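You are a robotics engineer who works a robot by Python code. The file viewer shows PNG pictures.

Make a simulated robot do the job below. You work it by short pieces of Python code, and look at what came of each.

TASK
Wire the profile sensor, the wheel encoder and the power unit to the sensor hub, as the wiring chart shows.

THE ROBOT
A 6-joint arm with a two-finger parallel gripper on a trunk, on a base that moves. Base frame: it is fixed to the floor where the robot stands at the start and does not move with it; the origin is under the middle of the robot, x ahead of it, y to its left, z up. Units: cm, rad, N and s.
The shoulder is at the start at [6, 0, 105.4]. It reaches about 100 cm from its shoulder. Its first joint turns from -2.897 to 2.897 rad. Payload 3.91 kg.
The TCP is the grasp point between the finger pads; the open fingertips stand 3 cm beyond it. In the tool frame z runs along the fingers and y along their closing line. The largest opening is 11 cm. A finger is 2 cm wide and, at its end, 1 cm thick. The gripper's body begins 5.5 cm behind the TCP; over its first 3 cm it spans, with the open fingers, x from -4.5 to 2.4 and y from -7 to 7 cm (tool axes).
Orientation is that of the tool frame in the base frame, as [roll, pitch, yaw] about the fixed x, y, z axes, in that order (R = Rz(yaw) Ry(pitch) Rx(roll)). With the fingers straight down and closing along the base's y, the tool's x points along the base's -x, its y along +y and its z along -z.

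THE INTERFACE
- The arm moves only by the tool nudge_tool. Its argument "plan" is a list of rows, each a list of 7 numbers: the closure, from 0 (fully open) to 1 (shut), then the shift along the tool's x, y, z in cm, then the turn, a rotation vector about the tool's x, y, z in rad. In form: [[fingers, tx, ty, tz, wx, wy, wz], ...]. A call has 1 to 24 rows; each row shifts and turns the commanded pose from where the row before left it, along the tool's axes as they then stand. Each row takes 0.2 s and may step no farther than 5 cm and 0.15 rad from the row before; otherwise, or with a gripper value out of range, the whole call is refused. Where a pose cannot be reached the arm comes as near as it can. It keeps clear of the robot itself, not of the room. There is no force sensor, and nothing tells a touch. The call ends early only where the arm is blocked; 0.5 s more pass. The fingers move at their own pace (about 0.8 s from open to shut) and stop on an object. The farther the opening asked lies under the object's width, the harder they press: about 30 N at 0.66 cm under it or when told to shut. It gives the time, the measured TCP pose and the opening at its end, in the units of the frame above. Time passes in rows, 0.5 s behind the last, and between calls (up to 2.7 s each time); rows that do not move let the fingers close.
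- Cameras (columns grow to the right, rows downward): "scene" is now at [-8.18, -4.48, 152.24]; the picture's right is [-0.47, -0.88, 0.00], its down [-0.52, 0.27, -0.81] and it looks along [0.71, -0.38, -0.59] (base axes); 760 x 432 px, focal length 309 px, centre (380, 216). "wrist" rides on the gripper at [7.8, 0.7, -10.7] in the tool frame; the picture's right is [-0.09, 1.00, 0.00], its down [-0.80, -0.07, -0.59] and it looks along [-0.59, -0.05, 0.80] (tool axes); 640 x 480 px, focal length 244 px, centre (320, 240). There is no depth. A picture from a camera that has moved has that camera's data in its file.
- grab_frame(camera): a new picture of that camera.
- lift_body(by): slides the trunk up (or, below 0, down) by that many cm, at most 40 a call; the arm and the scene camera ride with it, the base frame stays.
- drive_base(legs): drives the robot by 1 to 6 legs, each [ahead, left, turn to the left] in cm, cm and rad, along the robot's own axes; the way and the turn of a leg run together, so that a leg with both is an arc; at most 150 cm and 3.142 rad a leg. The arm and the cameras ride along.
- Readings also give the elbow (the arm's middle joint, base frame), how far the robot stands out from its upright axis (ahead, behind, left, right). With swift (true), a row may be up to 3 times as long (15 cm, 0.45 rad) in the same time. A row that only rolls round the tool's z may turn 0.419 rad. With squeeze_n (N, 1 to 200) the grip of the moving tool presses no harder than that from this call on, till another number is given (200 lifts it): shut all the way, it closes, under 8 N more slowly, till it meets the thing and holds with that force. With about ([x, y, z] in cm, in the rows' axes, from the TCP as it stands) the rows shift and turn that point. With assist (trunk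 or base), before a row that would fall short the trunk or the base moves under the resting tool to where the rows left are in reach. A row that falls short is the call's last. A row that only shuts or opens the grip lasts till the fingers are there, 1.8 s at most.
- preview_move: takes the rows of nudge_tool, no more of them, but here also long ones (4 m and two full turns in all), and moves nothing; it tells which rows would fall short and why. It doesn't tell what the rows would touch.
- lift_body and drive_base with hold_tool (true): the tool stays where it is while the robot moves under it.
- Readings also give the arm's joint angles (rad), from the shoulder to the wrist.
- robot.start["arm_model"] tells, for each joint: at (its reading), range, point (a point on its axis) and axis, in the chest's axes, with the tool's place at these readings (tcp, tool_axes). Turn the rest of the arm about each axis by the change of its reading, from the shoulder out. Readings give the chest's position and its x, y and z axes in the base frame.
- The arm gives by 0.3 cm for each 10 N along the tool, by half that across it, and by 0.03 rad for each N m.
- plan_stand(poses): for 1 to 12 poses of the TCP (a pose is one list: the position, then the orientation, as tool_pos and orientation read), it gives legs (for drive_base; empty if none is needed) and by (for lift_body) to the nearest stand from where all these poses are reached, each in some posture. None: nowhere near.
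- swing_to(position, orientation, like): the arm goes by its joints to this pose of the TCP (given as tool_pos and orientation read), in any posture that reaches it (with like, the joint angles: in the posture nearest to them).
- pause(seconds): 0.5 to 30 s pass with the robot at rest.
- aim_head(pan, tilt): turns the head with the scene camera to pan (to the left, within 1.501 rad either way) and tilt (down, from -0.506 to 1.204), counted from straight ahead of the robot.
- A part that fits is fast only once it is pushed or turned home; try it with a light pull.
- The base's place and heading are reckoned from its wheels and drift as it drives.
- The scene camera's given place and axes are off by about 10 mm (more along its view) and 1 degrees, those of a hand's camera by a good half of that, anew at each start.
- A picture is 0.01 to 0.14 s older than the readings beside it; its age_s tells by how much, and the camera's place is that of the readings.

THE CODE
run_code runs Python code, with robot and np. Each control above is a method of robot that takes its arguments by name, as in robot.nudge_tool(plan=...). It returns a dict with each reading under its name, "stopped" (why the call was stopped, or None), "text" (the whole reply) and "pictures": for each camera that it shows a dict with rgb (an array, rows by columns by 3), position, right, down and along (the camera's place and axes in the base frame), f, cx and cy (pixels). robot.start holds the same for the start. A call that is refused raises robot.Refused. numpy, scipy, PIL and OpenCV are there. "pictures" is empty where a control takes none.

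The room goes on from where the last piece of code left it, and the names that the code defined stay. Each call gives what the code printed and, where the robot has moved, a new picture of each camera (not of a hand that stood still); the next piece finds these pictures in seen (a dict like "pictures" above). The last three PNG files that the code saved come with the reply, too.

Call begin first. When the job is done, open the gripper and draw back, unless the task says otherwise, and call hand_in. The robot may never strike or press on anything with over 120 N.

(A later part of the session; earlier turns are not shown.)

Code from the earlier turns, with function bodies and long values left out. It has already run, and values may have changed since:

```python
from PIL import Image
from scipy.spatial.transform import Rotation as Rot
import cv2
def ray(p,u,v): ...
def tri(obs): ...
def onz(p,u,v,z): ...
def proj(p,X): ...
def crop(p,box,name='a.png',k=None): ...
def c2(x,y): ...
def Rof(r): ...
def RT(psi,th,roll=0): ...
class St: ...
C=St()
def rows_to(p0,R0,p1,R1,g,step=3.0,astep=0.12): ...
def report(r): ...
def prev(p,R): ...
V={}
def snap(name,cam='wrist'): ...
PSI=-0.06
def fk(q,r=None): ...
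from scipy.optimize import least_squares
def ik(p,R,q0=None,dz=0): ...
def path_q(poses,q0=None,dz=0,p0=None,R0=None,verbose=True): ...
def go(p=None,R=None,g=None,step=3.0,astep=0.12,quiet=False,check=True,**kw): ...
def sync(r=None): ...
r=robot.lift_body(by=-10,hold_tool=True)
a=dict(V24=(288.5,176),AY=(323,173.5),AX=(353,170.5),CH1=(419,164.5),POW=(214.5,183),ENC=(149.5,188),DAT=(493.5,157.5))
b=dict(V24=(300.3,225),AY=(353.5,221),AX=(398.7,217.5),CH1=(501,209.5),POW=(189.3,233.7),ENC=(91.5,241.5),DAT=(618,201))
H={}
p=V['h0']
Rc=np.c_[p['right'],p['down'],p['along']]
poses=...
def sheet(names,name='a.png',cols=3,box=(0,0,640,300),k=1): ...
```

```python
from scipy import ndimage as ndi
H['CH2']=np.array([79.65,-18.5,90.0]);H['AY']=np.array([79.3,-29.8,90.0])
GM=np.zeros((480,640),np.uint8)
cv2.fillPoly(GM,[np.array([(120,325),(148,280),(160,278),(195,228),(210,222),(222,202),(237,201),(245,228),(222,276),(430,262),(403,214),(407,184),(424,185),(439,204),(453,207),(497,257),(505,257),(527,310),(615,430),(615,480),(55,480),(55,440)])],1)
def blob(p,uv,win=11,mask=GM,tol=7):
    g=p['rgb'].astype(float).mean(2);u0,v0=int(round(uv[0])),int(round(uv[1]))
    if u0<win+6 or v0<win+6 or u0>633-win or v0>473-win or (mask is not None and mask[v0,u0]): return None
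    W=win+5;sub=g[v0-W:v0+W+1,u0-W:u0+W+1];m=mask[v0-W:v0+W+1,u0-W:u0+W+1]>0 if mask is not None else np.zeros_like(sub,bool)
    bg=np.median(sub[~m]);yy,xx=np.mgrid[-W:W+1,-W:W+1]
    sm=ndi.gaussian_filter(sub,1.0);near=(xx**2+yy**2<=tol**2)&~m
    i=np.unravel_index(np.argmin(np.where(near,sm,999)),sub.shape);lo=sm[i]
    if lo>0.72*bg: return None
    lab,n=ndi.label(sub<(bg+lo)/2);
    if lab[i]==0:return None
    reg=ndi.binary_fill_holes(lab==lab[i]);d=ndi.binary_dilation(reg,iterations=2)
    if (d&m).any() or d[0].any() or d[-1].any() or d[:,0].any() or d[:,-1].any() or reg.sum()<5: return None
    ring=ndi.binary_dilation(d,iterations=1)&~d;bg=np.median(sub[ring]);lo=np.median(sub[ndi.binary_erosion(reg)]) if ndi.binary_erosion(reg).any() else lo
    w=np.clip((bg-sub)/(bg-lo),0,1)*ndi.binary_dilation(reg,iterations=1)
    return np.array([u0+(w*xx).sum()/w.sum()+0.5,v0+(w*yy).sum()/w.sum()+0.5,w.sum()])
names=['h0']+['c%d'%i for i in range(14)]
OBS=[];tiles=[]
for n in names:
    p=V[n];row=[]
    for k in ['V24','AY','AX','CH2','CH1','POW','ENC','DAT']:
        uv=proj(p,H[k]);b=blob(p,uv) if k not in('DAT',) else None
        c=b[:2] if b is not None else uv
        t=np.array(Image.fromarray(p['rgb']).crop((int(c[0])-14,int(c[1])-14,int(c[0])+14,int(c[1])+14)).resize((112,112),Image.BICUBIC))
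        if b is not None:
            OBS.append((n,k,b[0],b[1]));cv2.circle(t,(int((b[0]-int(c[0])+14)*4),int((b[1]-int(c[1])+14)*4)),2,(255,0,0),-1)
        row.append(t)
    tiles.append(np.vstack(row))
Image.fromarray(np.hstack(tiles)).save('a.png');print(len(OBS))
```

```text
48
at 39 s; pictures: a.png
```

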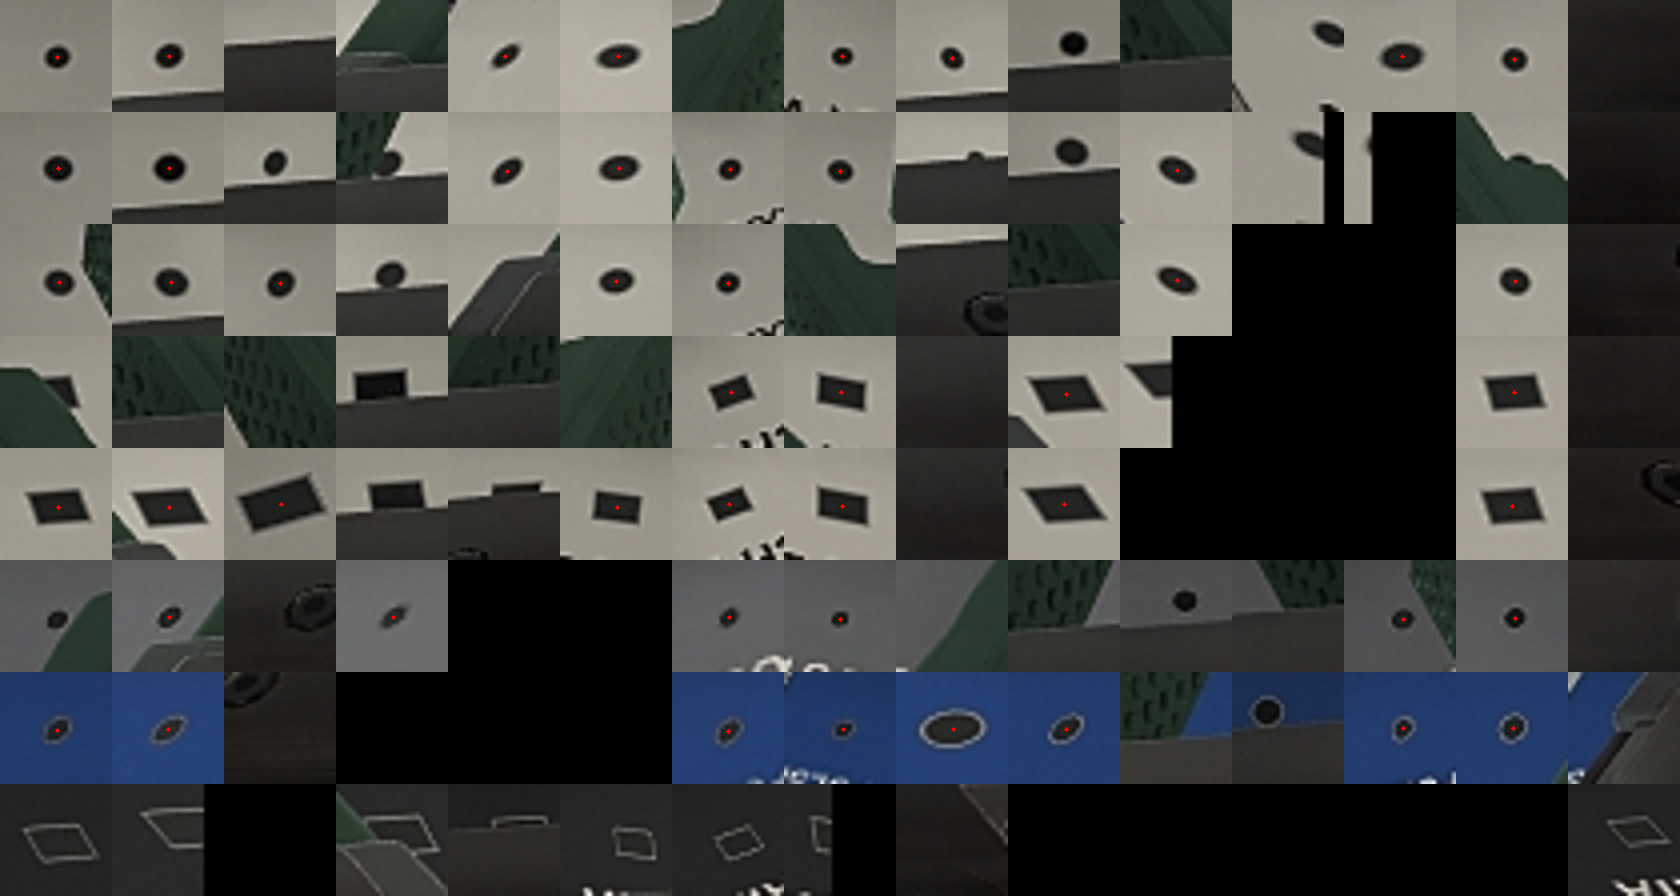

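```python
p=V['h0'];t0=p['mR'].T@(p['position']-p['mp']);Rc0=p['mR'].T@np.c_[p['right'],p['down'],p['along']]
ts=np.array([V[n]['mR'].T@(V[n]['position']-V[n]['mp']) for n in names]);print(ts.mean(0),ts.std(0))
t0=ts.mean(0);Rc0=Rot.from_matrix(Rc0).as_matrix()
keys=['V24','AY','AX','CH2','CH1','POW','ENC']
def pj(P,R,t,Rc,f,k1,X):
    q=(R@Rc).T@(X-(P+R@t));x=q[:2]/q[2];x=x*(1+k1*(x@x));return np.array([320,240])+f*x
def fit(src,free_f=False,free_k=False):
    def res(x):
        t=t0+x[:3];Rc=Rc0@Rot.from_rotvec(x[3:6]).as_matrix();f=244.3+(x[6] if free_f else 0);k1=x[7] if free_k else 0
        X=dict(zip(keys,x[8:].reshape(-1,3)))
        return np.r_[np.concatenate([pj(V[n][src+'p'],V[n][src+'R'],t,Rc,f,k1,X[k])-[u,v] for n,k,u,v in OBS]),x[:3]*0.3,x[3:6]*10,x[6]*0.01,x[7]*0.1]
    so=least_squares(res,np.r_[np.zeros(8),np.concatenate([H[k] for k in keys])])
    print(src,free_f,free_k,'rms',np.sqrt(np.mean(so.fun[:-8]**2)).round(3),so.x[:8]);return so
for src in 'cm':
    for ff,fk_ in((0,0),(1,0),(1,1)):
        so=fit(src,ff,fk_)
    print(so.x[8:].reshape(-1,3))
```

```text
[  7.743   0.687 -10.701] [0.089 0.102 0.056]
c 0 0 rms 0.666 [ 0.395 -0.064 -0.775 -0.    -0.008  0.009 -0.    -0.   ]
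c 1 0 rms 0.666 [ 0.414 -0.058 -0.859  0.    -0.008  0.009  0.796 -0.   ]
c 1 1 rms 0.665 [ 0.403 -0.064 -0.832  0.    -0.008  0.009  0.621 -0.001]
[[ 77.817 -35.856  90.335]
 [ 78.294 -29.866  90.313]
 [ 78.681 -24.843  90.31 ]
 [ 78.983 -18.855  90.479]
 [ 79.495 -13.746  90.377]
 [ 76.657 -48.728  90.422]
 [ 75.695 -60.453  90.429]]
m 0 0 rms 0.467 [ 0.287 -0.086 -0.694  0.002 -0.004  0.01   0.     0.   ]
m 1 0 rms 0.466 [ 0.304 -0.08  -0.772  0.003 -0.004  0.01   0.724  0.   ]
m 1 1 rms 0.446 [ 0.398 -0.031 -0.988  0.002 -0.005  0.01   2.136  0.004]
[[ 78.009 -35.857  90.372]
 [ 78.38  -29.85   90.429]
 [ 78.657 -24.853  90.436]
 [ 79.086 -18.881  90.453]
 [ 79.455 -13.866  90.421]
 [ 77.068 -48.82   90.4  ]
 [ 76.327 -60.868  90.372]]
at 39 s; pictures: none, as the robot has not moved
```

```python
so=fit('m');CAL=St();CAL.t=t0+so.x[:3];CAL.R=Rc0@Rot.from_rotvec(so.x[3:6]).as_matrix();CAL.f=244.3
for k,X in zip(keys,so.x[8:].reshape(-1,3)):H[k]=X
def cam(p,src='m'):
    if isinstance(p,str):p=V[p]
    R=p[src+'R']@CAL.R;return dict(rgb=p['rgb'],position=p[src+'p']+p[src+'R']@CAL.t,right=R[:,0],down=R[:,1],along=R[:,2],f=CAL.f,cx=320,cy=240)
go([58,-4,97],RT(PSI,0.1));p=snap('x0');crop(p,(120,0,520,280),'a.png',3)
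go([50,-16,93],RT(PSI,0.1));p=snap('y0');crop(p,(160,0,480,240),'b.png',4)
```

```text
m False False rms 0.467 [ 0.287 -0.086 -0.694  0.002 -0.004  0.01   0.     0.   ]
t 41.7 pos [57.95 -4.19 96.91] meas-cmd [-0.05 -0.19 -0.09] [-0.009  0.     0.003] w 11.01 q [-0.6, 0.668, 0.0, 1.203, -0.068, 1.192, 0.623] 
a.png (120, 0, 520, 280) x 3
t 43.7 pos [ 50.17 -16.27  92.79] meas-cmd [ 0.17 -0.27 -0.21] [-0.009  0.     0.003] w 11.01 q [-0.456, 0.49, 0.0, 1.623, -0.065, 0.942, 0.49] 
b.png (160, 0, 480, 240) x 4
at 44 s; pictures: scene, wrist, a.png, b.png
```

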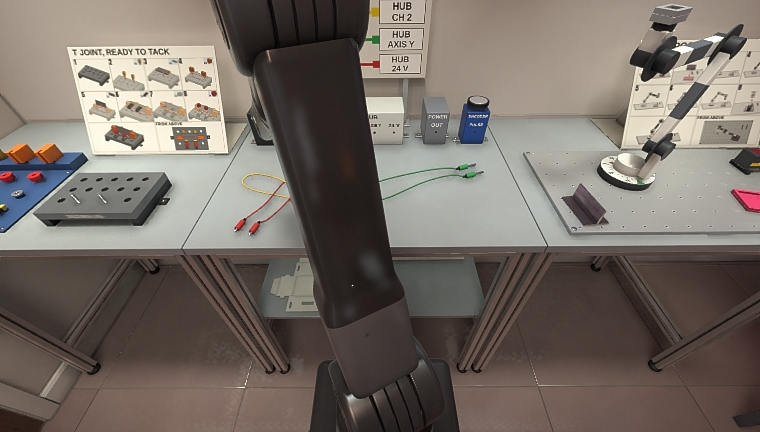

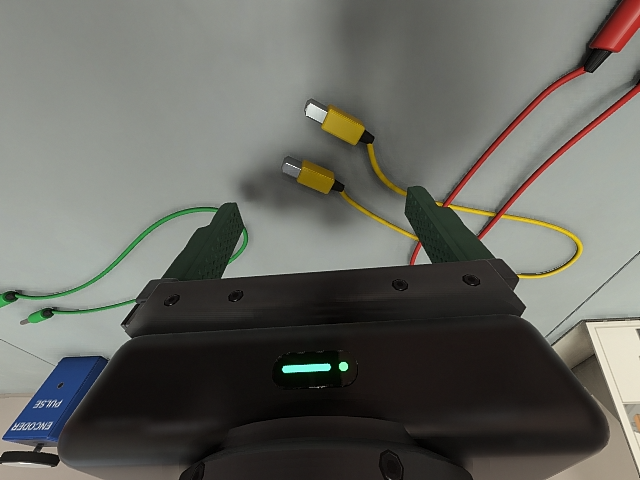

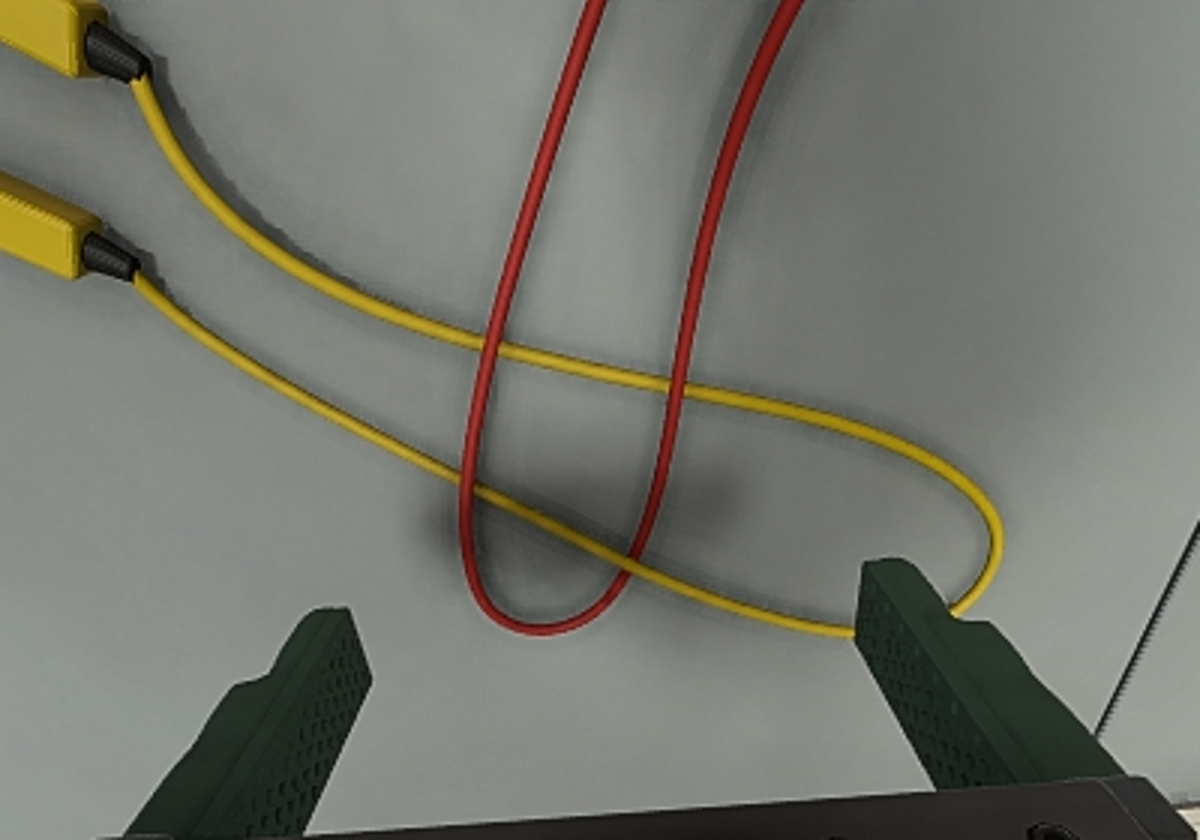

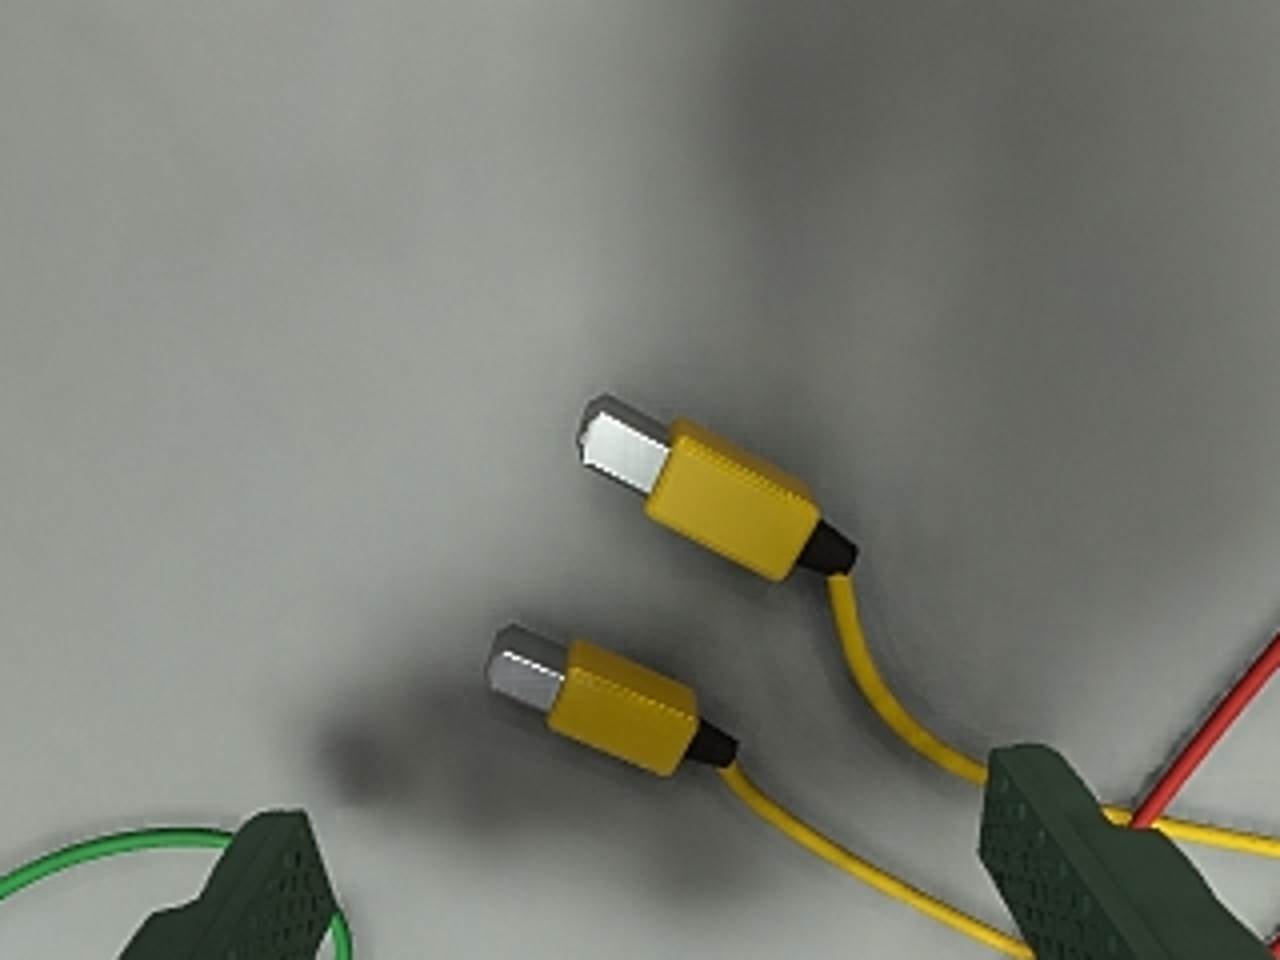

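```python
crop(V['c10'],(280,10,440,170),'a.png',7)
crop(V['c9'],(110,30,270,170),'b.png',7)
for n in ['x0']:
    c=cam(n)
    for uv in [(283,115),(346,129),(276,161),(330,188),(300,210)]: print(onz(c,*uv,85.6))
c=cam('c10');d=cam('c9')
print(tri([(c,299,93),(d,122.5,105.5)]),tri([(c,410,37),(d,203,57)]),tri([(c,325,144),(d,177,155)]),tri([(c,419,107),(d,250,121)]))
```

```text
a.png (280, 10, 440, 170) x 7
b.png (110, 30, 270, 170) x 7
[54.197 -6.849 85.6  ]
[56.108 -1.815 85.6  ]
[57.938 -8.504 85.6  ]
[61.549 -3.896 85.6  ]
[63.716 -7.456 85.6  ]
(array([ 60.766, -59.571,  86.515]), [0.09, 0.09]) (array([ 59.161, -53.374,  86.453]), [0.01, 0.01]) (array([ 64.497, -58.516,  86.576]), [0.01, 0.01]) (array([ 62.951, -52.272,  86.505]), [0.0, 0.0])
at 44 s; pictures: a.png, b.png
```

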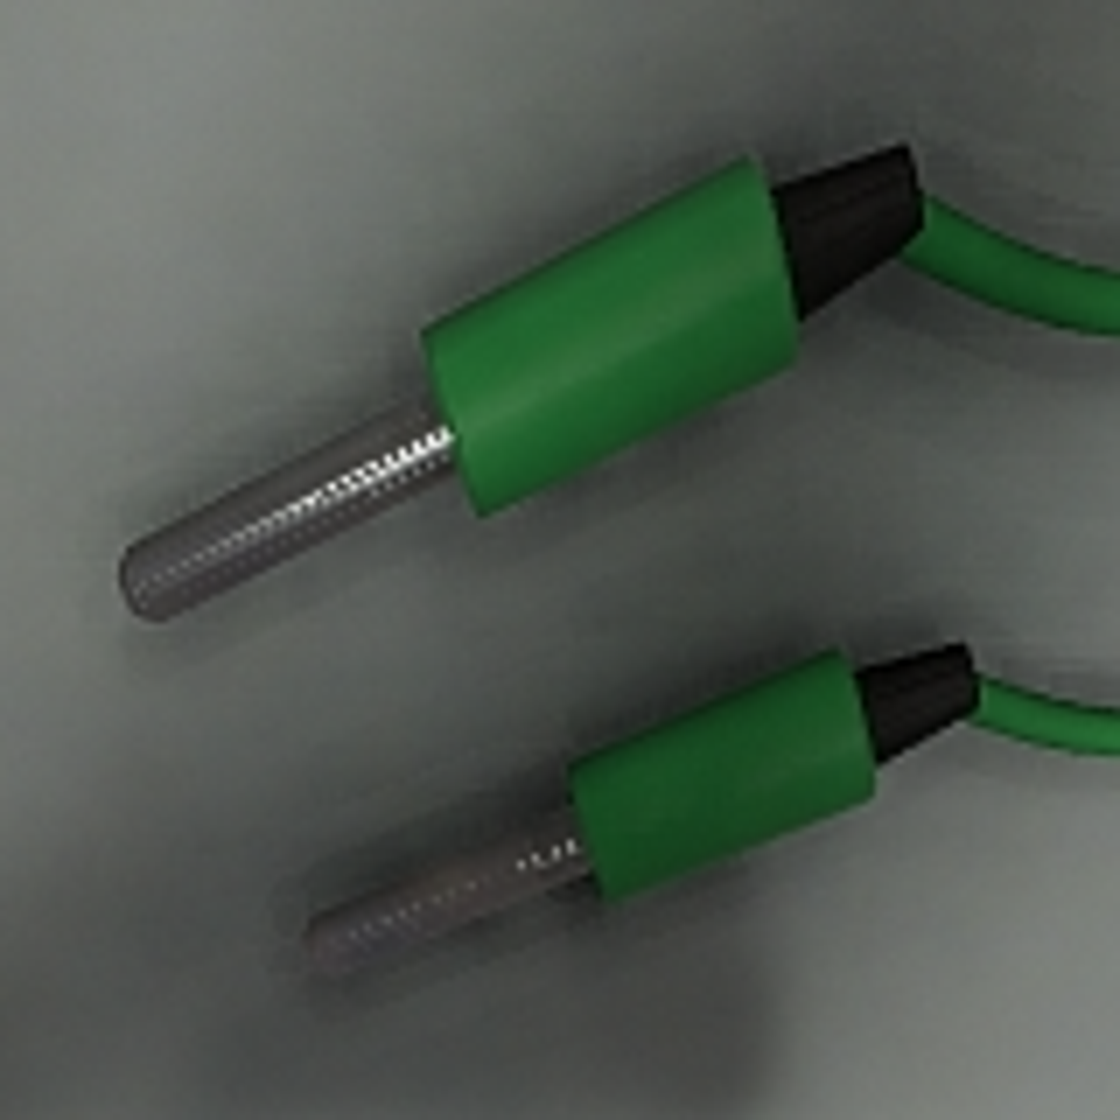

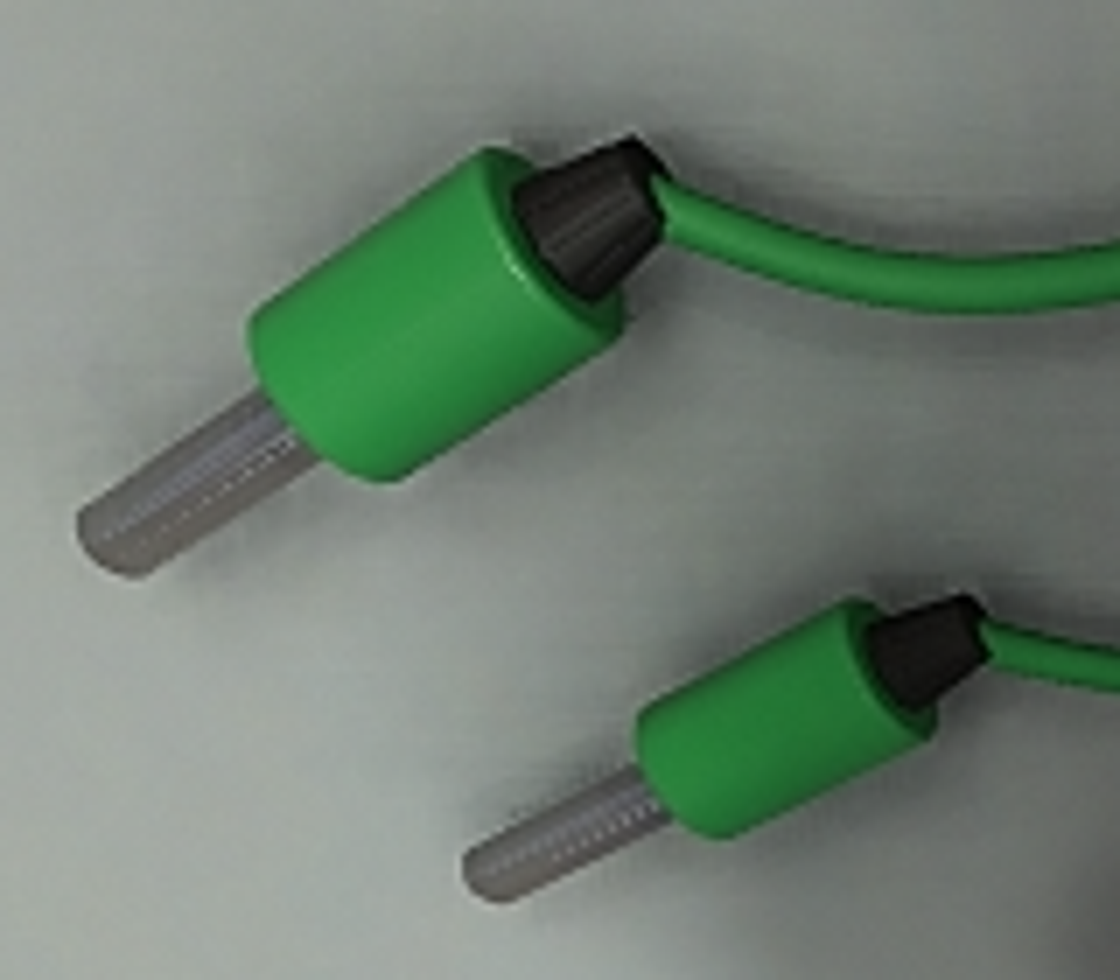

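```python
from scipy.spatial import ConvexHull
def projN(c,X):
    q=np.asarray(X)-c['position'];z=q@c['along']
    return np.stack([c['cx']+c['f']*(q@c['right'])/z,c['cy']+c['f']*(q@c['down'])/z],-1)
ANG=np.linspace(0,2*np.pi,48,endpoint=False)
def rev(prof): return np.concatenate([np.c_[np.full(48,x),r*np.cos(ANG),r*np.sin(ANG)] for x,r in prof])
def round_model(L,r,Lp,rp,e=0.06,ch=0.1):
    # origin: centre of the body's front face, x toward the tip
    return dict(body=rev([(0,r-e),(-e*.3,r-e*.3),(-e,r),(-L+e,r),(-L+e*.3,r-e*.3),(-L,r-e)]),pin=rev([(0,rp),(Lp-ch,rp),(Lp,rp-ch)]),boot=rev([(-L,0.47),(-L-1.0,0.28)]))
def Rp(yaw,pitch=0,roll=0): return Rot.from_euler('ZYX',[yaw,pitch,roll]).as_matrix()
def hull2(c,X):
    U=projN(c,X);h=ConvexHull(U);return U[h.vertices],h.equations
def sdist(eq,P): return (P@eq[:,:2].T+eq[:,2]).max(1)
def edges(c,parts,use,rng=2.5,mask=None,thr=6,sig=0.6):
    img=ndi.gaussian_filter(c['rgb'].astype(float),(sig,sig,0));hs={k:hull2(c,X) for k,X in parts.items()};out={}
    ts=np.arange(-rng-0.5,rng+0.51,0.25)
    for k in use:
        Vx,eq=hs[k];Vn=np.roll(Vx,-1,0);ln=np.linalg.norm(Vn-Vx,axis=1);cum=np.r_[0,np.cumsum(ln)];pts=[]
        for sv in np.arange(0,cum[-1],1.0):
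            i=np.searchsorted(cum,sv,'right')-1;t=(Vn[i]-Vx[i])/ln[i];P=Vx[i]+t*(sv-cum[i]);n=np.array([t[1],-t[0]])
            if not(4<P[0]<c['rgb'].shape[1]-5 and 4<P[1]<c['rgb'].shape[0]-5):continue
            if mask is not None and mask[int(P[1]),int(P[0])]:continue
            if any(sdist(hs[j][1],P[None])[0]<1.5 for j in hs if j!=k):continue
            S=P+ts[:,None]*n-0.5
            pr=np.stack([ndi.map_coordinates(img[...,ch],[S[:,1],S[:,0]],order=1) for ch in range(3)],1)
            g=np.linalg.norm(pr[4:]-pr[:-4],axis=1);j=np.argmax(g)
            if g[j]<thr or j==0 or j==len(g)-1:continue
            a,b=max(0,j-3),min(len(g),j+4);w=np.clip(g[a:b]-0.7*g[j],0,None)
            pts.append(P+n*(w@ts[2:-2][a:b])/w.sum())
        out[k]=np.array(pts).reshape(-1,2)
    return out
def fitmodel(cams,build,x0,use=('body','pin'),masks=None,rngs=(4,3,2,1.5),prior=None,thr=6):
    x=np.array(x0,float)
    for rg in rngs:
        parts=build(x);E=[edges(c,parts,use,rg,None if masks is None else masks[i],thr) for i,c in enumerate(cams)]
        def res(x):
            parts=build(x);o=[sdist(hull2(c,parts[k])[1],e[k]) for c,e in zip(cams,E) for k in use if len(e[k])]
            if prior is not None:o.append(prior(x))
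            return np.concatenate(o)
        so=least_squares(res,x,loss='soft_l1',f_scale=0.4,diff_step=None,x_scale=0.1);x=so.x
    return x,np.sqrt(np.mean(so.fun**2)),E
def place(m,P,R): return {k:X@R.T+P for k,X in m.items()}
def overlay(c,parts,box=None,k=6,E=None,pts=None,pad=14):
    if box is None:
        U=projN(c,np.concatenate(list(parts.values())));lo=U.min(0)-pad;hi=U.max(0)+pad;box=(int(lo[0]),int(lo[1]),int(hi[0]),int(hi[1]))
    im=np.array(Image.fromarray(c['rgb']).crop(box).resize(((box[2]-box[0])*k,(box[3]-box[1])*k),Image.BICUBIC));o=np.array(box[:2])
    for n,X in parts.items():
        cv2.polylines(im,[((hull2(c,X)[0]-o)*k*16).astype(np.int32)],True,(255,0,255),1,cv2.LINE_AA,4)
    if E:
        for e in E.values():
            for P in e: cv2.circle(im,tuple(((P-o)*k).astype(int).tolist()),1,(0,255,255),-1)
    if pts is not None:
        for P in pts: cv2.drawMarker(im,tuple(((np.array(P)-o)*k).astype(int).tolist()),(255,255,0),cv2.MARKER_CROSS,12,1)
    return im
def tile(ims,name='a.png',cols=3):
    h=max(i.shape[0] for i in ims);w=max(i.shape[1] for i in ims);cols=min(cols,len(ims));S=np.zeros((h*((len(ims)+cols-1)//cols),w*cols,3),np.uint8)
    for i,im in enumerate(ims):S[h*(i//cols):h*(i//cols)+im.shape[0],w*(i%cols):w*(i%cols)+im.shape[1]]=im
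    Image.fromarray(S).save(name)
cs=[cam(n) for n in('c9','c10','c11','c12')]
bg=lambda x:place(round_model(*x[5:9]),x[:3],Rp(x[3],x[4]))
ims=[];G={}
for nm,tip,bk in(('g1',[60.766,-59.571,86.515],[59.161,-53.374,86.453]),('g2',[64.497,-58.516,86.576],[62.951,-52.272,86.505])):
    d=np.array(tip)-bk;d/=np.linalg.norm(d)
    x,rms,E=fitmodel(cs,bg,[*(tip-2.7*d),np.arctan2(d[1],d[0]),0,2.7,0.72,2.7,0.32]);print(nm,x,rms);G[nm]=x
    ims+=[overlay(c,bg(x),E=e,k=4) for c,e in zip(cs,E)]
tile(ims,cols=4)
```

```text
g1 [ 60.113 -56.822  86.399  -1.291   0.004   2.611   0.695   2.928   0.301] 0.6034410021263041
g2 [ 63.839 -55.72   86.481  -1.275   0.039   2.666   0.68    2.972   0.313] 0.5210301649038047
at 44 s; pictures: none, as the robot has not moved
```

View /workdir/runs/start0/a.png

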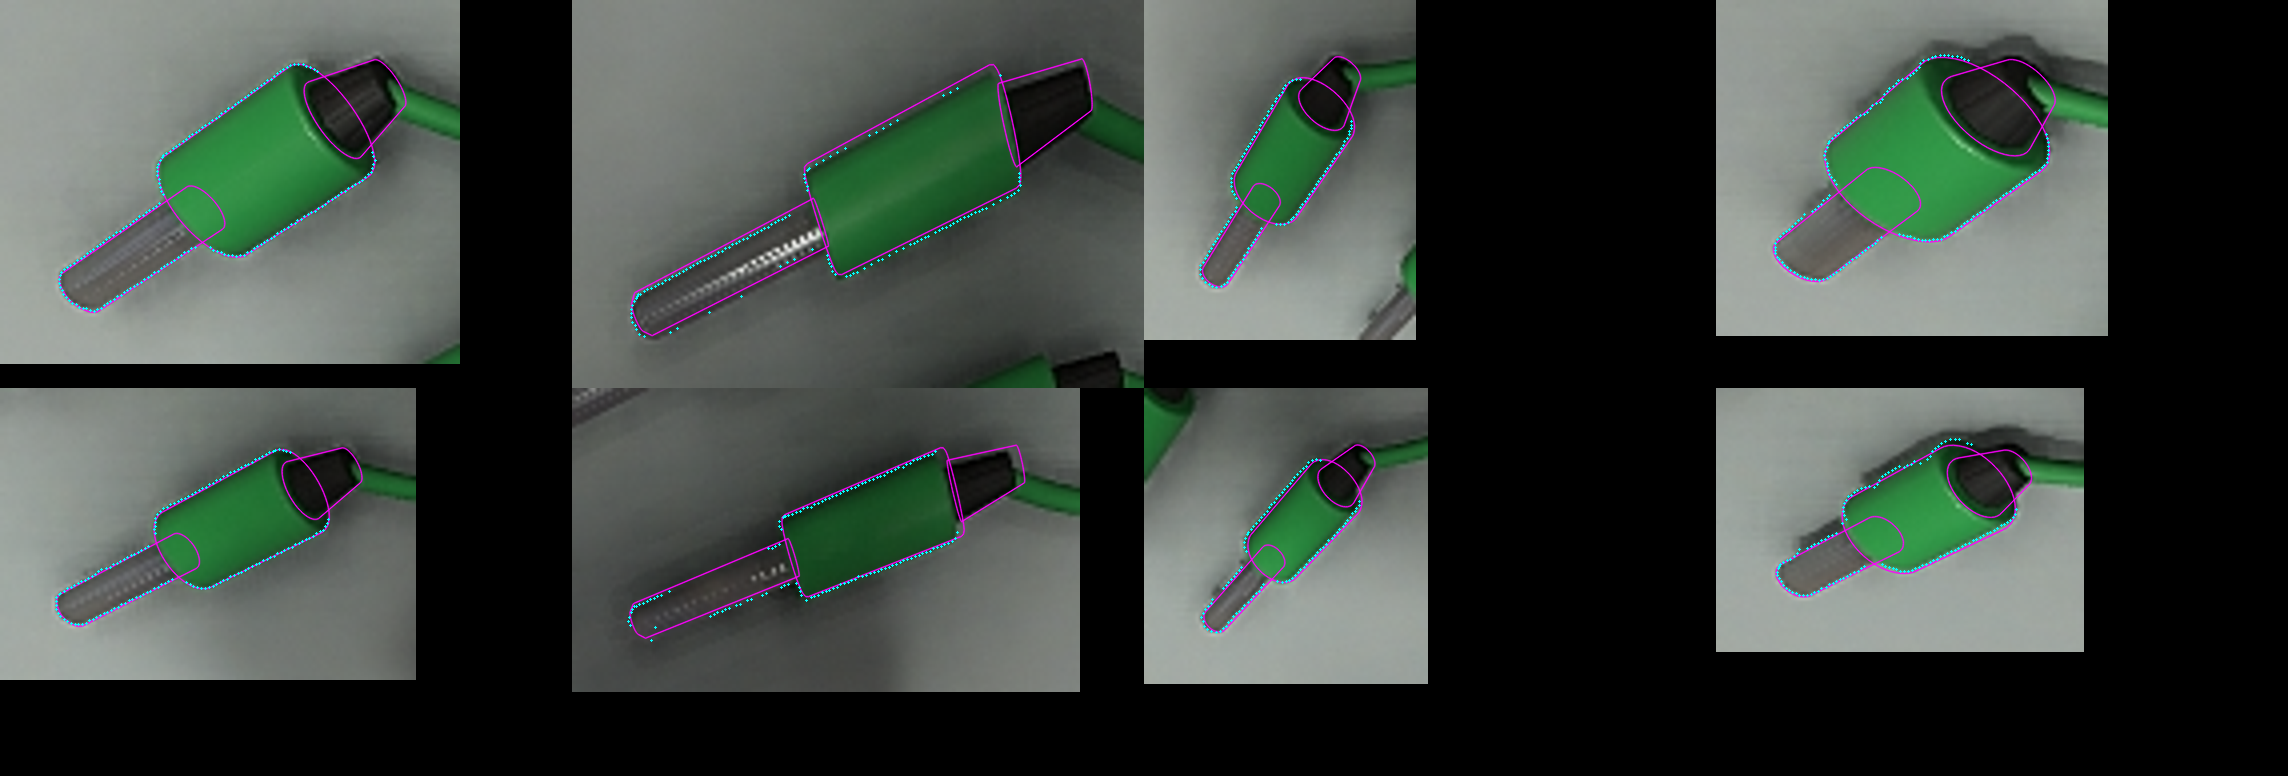

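```python
a=cam('c6');b=cam('h0');v0=cam('v0')
print('wheel',tri([(b,91,314),(v0,157,237),(a,169,220)]))
print('enc top corners',tri([(b,47.5,297),(v0,129,226)]),tri([(b,104,297),(v0,165,226)]))
print('hub top corner',tri([(a,315,233),(v0,273,212)]),'bottom',tri([(a,333,165),(b,277,195.5),(v0,272,155)]))
go([58,-35,98],RT(PSI,0.35))
def grip(g,n=3,**kw):
    C.g=g;r=robot.nudge_tool(plan=[[g,0,0,0,0,0,0]]*n,**kw);C.r=r;report(r);return r
grip(1-1.4/11);p=snap('f14');crop(p,(240,150,400,290),'a.png',7)
grip(1.0);p=snap('f0');crop(p,(240,150,400,290),'b.png',7)
```

```text
wheel (array([ 78.531, -60.632,  98.568]), [0.17, 0.07, 0.2])
enc top corners (array([ 76.169, -64.067,  96.669]), [0.08, 0.08]) (array([ 77.292, -58.15 ,  96.951]), [0.11, 0.11])
hub top corner (array([ 76.61 , -38.319,  96.984]), [0.09, 0.09]) bottom (array([ 80.71 , -39.572,  84.133]), [0.07, 0.06, 0.04])
t 45.9 pos [ 58.03 -35.07  98.05] meas-cmd [ 0.03 -0.07  0.05] [-0.008 -0.002 -0.001] w 11.01 q [-0.04, 0.471, 0.0, 1.506, -0.031, 0.812, 0.059] 
t 47.6 pos [ 58.03 -35.09  98.08] meas-cmd [ 0.03 -0.09  0.08] [-0.01   0.003 -0.001] w 1.36 q [-0.04, 0.471, 0.0, 1.503, -0.031, 0.819, 0.059] 
a.png (240, 150, 400, 290) x 7
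t 48.8 pos [ 58.03 -35.09  98.1 ] meas-cmd [ 0.03 -0.09  0.1 ] [-0.01   0.005 -0.   ] w 0.0 q [-0.04, 0.471, 0.0, 1.501, -0.031, 0.82, 0.059] 
b.png (240, 150, 400, 290) x 7
at 49 s; pictures: scene, wrist, a.png, b.png
```

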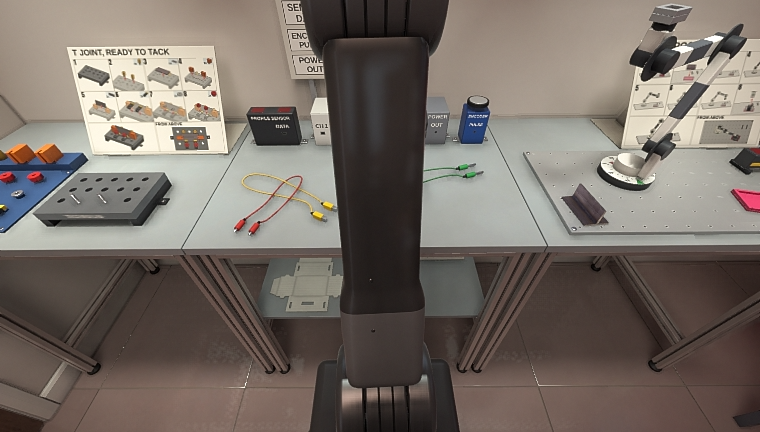

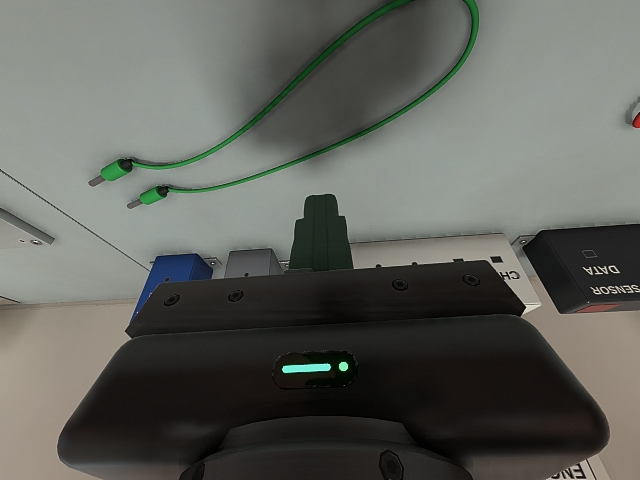

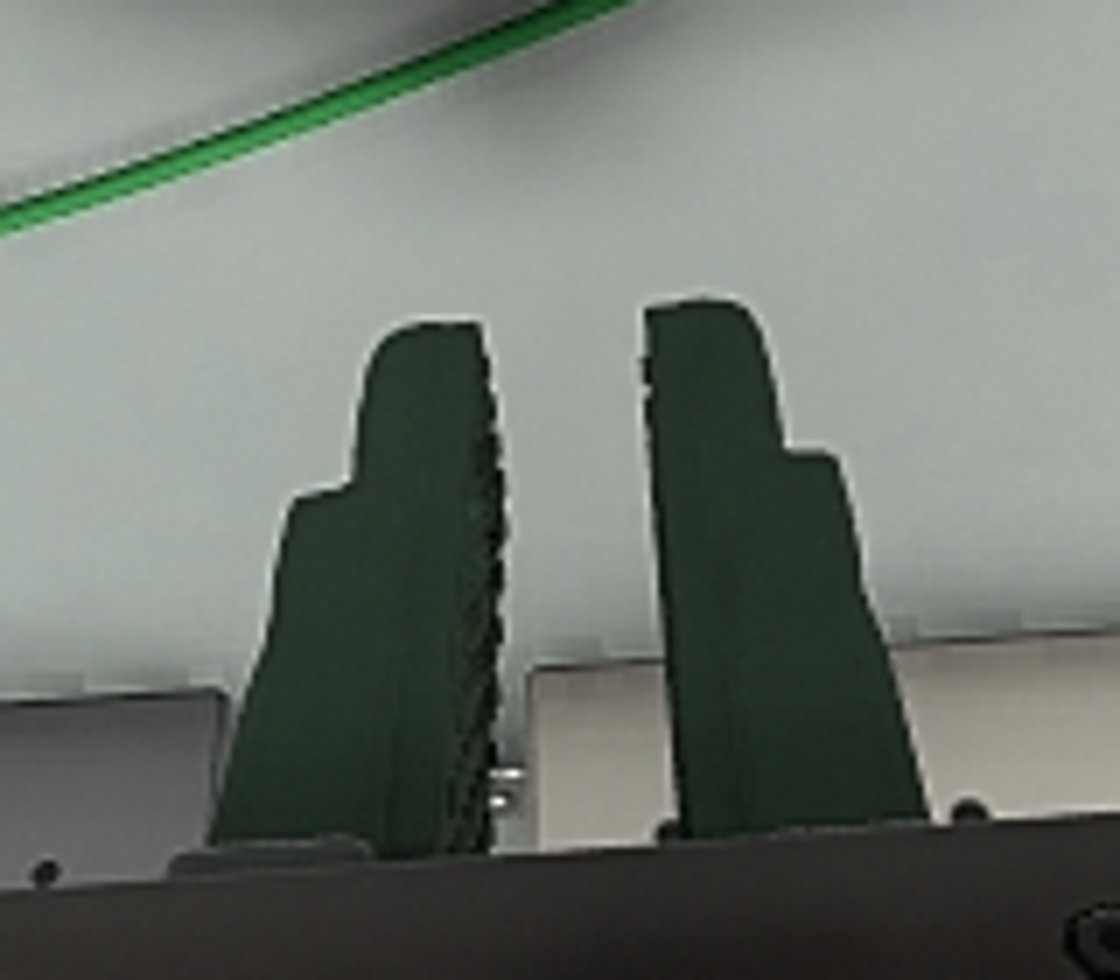

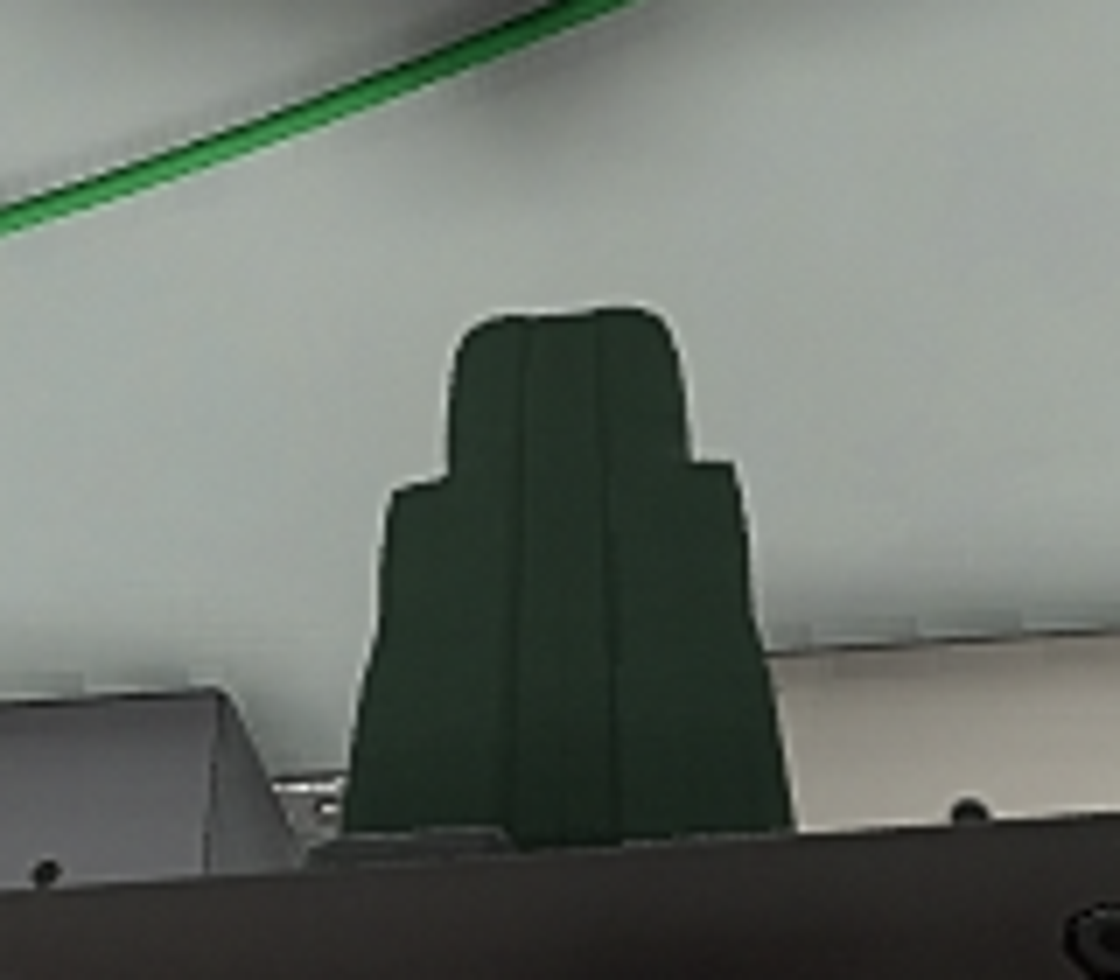

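```python
def tcam(rgb=None): return dict(rgb=rgb,position=CAL.t,right=CAL.R[:,0],down=CAL.R[:,1],along=CAL.R[:,2],f=CAL.f,cx=320,cy=240)
print(projN(tcam(),[[1,-.68,3],[1,.68,3],[1,-5.5,3],[1,5.5,3],[-1,-5.5,3],[-1,5.5,3]]))
p=V['c10'];ims=[]
for box in[(205,190,265,250),(385,175,445,235)]:
    ims.append(np.array(Image.fromarray(p['rgb']).crop(box).resize((600,600),Image.BICUBIC)))
tile(ims,'a.png')
n=np.array([H[k] for k in keys]);print(n);cf=np.polyfit(n[:,1],n[:,0],1);print(cf,n[:,0]-np.polyval(cf,n[:,1]),np.polyfit(n[:5,1],n[:5,0],1))
def onface(c,u,v,X0,psi):
    o,d=ray(c,u,v);nn=np.array([np.cos(psi),np.sin(psi),0]);return o+d*((X0-o)@nn)/(d@nn)
for nm,uvs in dict(c6=[(315,233),(333,165)],h0=[(277,195.5)],c12=[(361,180)],c11=[(494,160.5),(503,263)],c4=[(17,177)],c8=[(313,233.5)]).items():
    print(nm,[onface(cam(nm),*uv,H['V24'],-0.065) for uv in uvs])
crop(V['c11'],(440,120,640,300),'b.png',5)
```

```text
[[310.862 196.752]
 [331.827 194.843]
 [238.213 203.365]
 [407.85  187.923]
 [246.598 228.532]
 [404.523 215.15 ]]
[[ 77.946 -35.866  90.316]
 [ 78.345 -29.855  90.359]
 [ 78.605 -24.853  90.375]
 [ 79.052 -18.872  90.38 ]
 [ 79.355 -13.887  90.378]
 [ 77.001 -48.8    90.345]
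 [ 76.193 -60.781  90.349]]
[ 0.068 80.323] [ 0.051  0.042 -0.036  0.007 -0.028 -0.019 -0.017] [ 0.064 80.245]
c6 [array([ 77.767, -38.622,  96.68 ]), array([ 77.758, -38.757,  86.294])]
h0 [array([ 77.763, -38.672,  86.087])]
c12 [array([ 77.777, -38.471,  85.996])]
c11 [array([ 77.751, -38.863,  85.995]), array([ 77.597, -41.233,  96.594])]
c4 [array([ 77.777, -38.47 ,  86.113])]
c8 [array([ 77.764, -38.668,  86.187])]
b.png (440, 120, 640, 300) x 5
at 49 s; pictures: a.png, b.png
```

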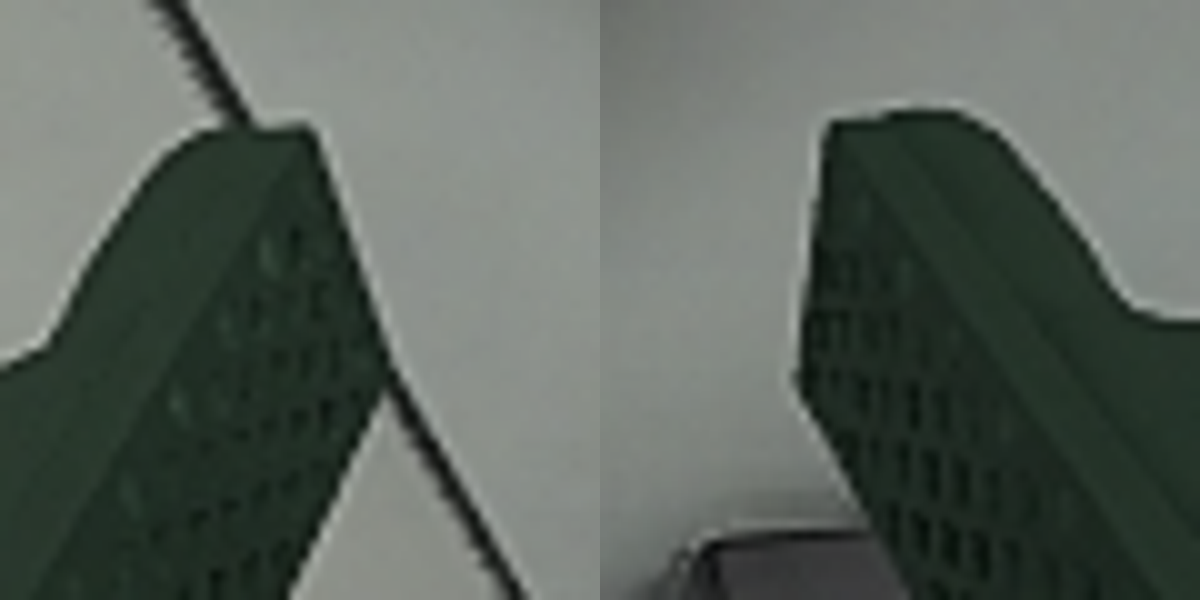

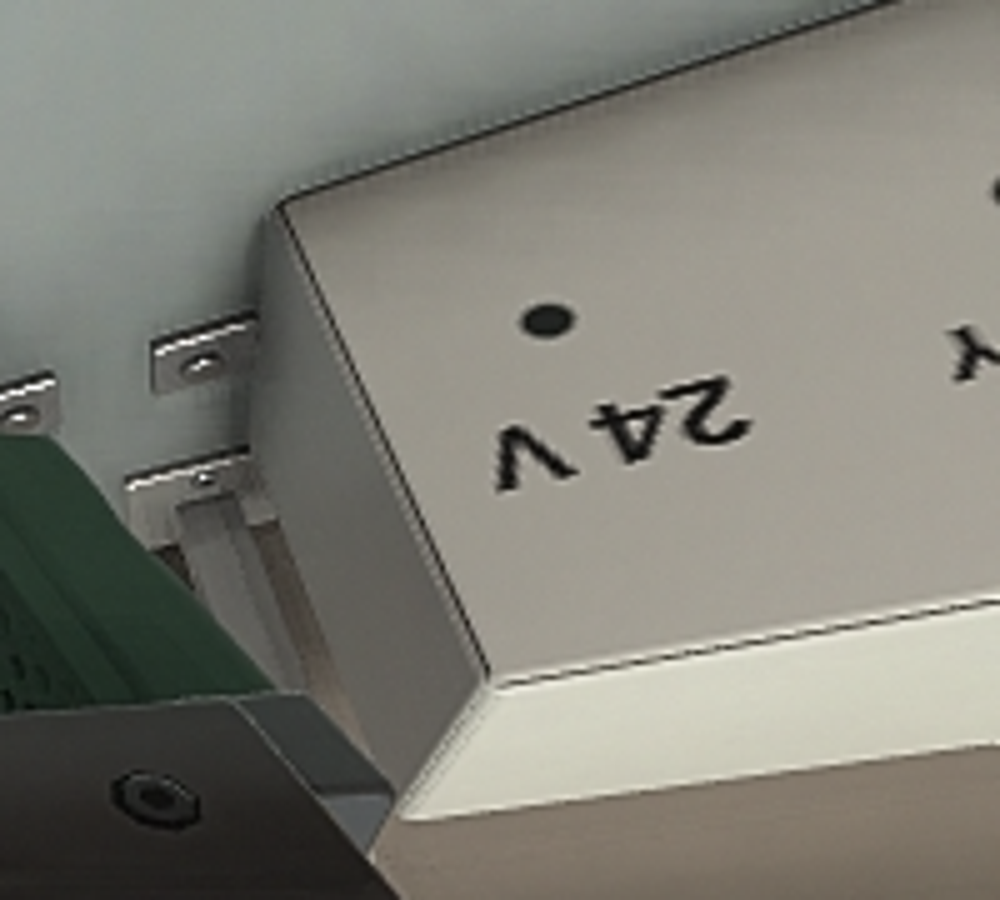

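```python
PSI=-0.066;TH=0.35;ZT=85.8
C.R=Rot.from_rotvec([-0.007,0,0]).as_matrix()@C.R;C.p=C.p+[0,-0.13,0]
MG=round_model(2.65,0.69,2.97,0.315)
def dvec(psi):return np.array([np.cos(psi),np.sin(psi),0])
def grasp_pose(P,yaw,back=1.45,th=TH,clear=0.12):
    R=RT(yaw,th);ztcp=ZT+clear+3*np.cos(th)+np.sin(th);a=(ztcp-P[2])/np.cos(th)
    return np.array(P)-back*dvec(yaw)-a*R[:,2],R
def gw(w):return 1-w/11.0
P2=np.array([63.84,-55.72,86.48]);pg,Rg=grasp_pose(P2,-1.28);print(pg)
path_q([(pg+[0,0,8],Rg),(pg,Rg)])
go(pg+[0,0,8],Rg,g=gw(2.8));snap('g2a');go(pg+[0,0,3],Rg);p=snap('g2b')
ims=[]
for n in('g2a','g2b'):
    ims.append(overlay(cam(n),place(MG,P2,Rp(-1.28)),box=(250,100,390,280),k=5))
tile(ims)
```

```text
[ 63.152 -53.421  89.081]
end q [ 0.168  0.841  1.226 -0.382  0.931  1.262] margin [2.694 1.218 1.097 2.48  0.905 1.74 ] min|q5| 0.81 res 0.0
t 52.1 pos [ 63.08 -53.43  97.09] meas-cmd [-0.072 -0.009  0.009] [0.004 0.001 0.003] w 2.8 q [0.175, 0.756, 0.0, 1.122, -0.335, 1.107, 1.173] 
t 53.0 pos [ 63.07 -53.69  92.08] meas-cmd [-0.082 -0.269 -0.001] [0.004 0.001 0.003] w 2.8 q [0.176, 0.806, 0.0, 1.192, -0.358, 0.993, 1.218]
at 53 s; pictures: scene, wrist, a.png
```

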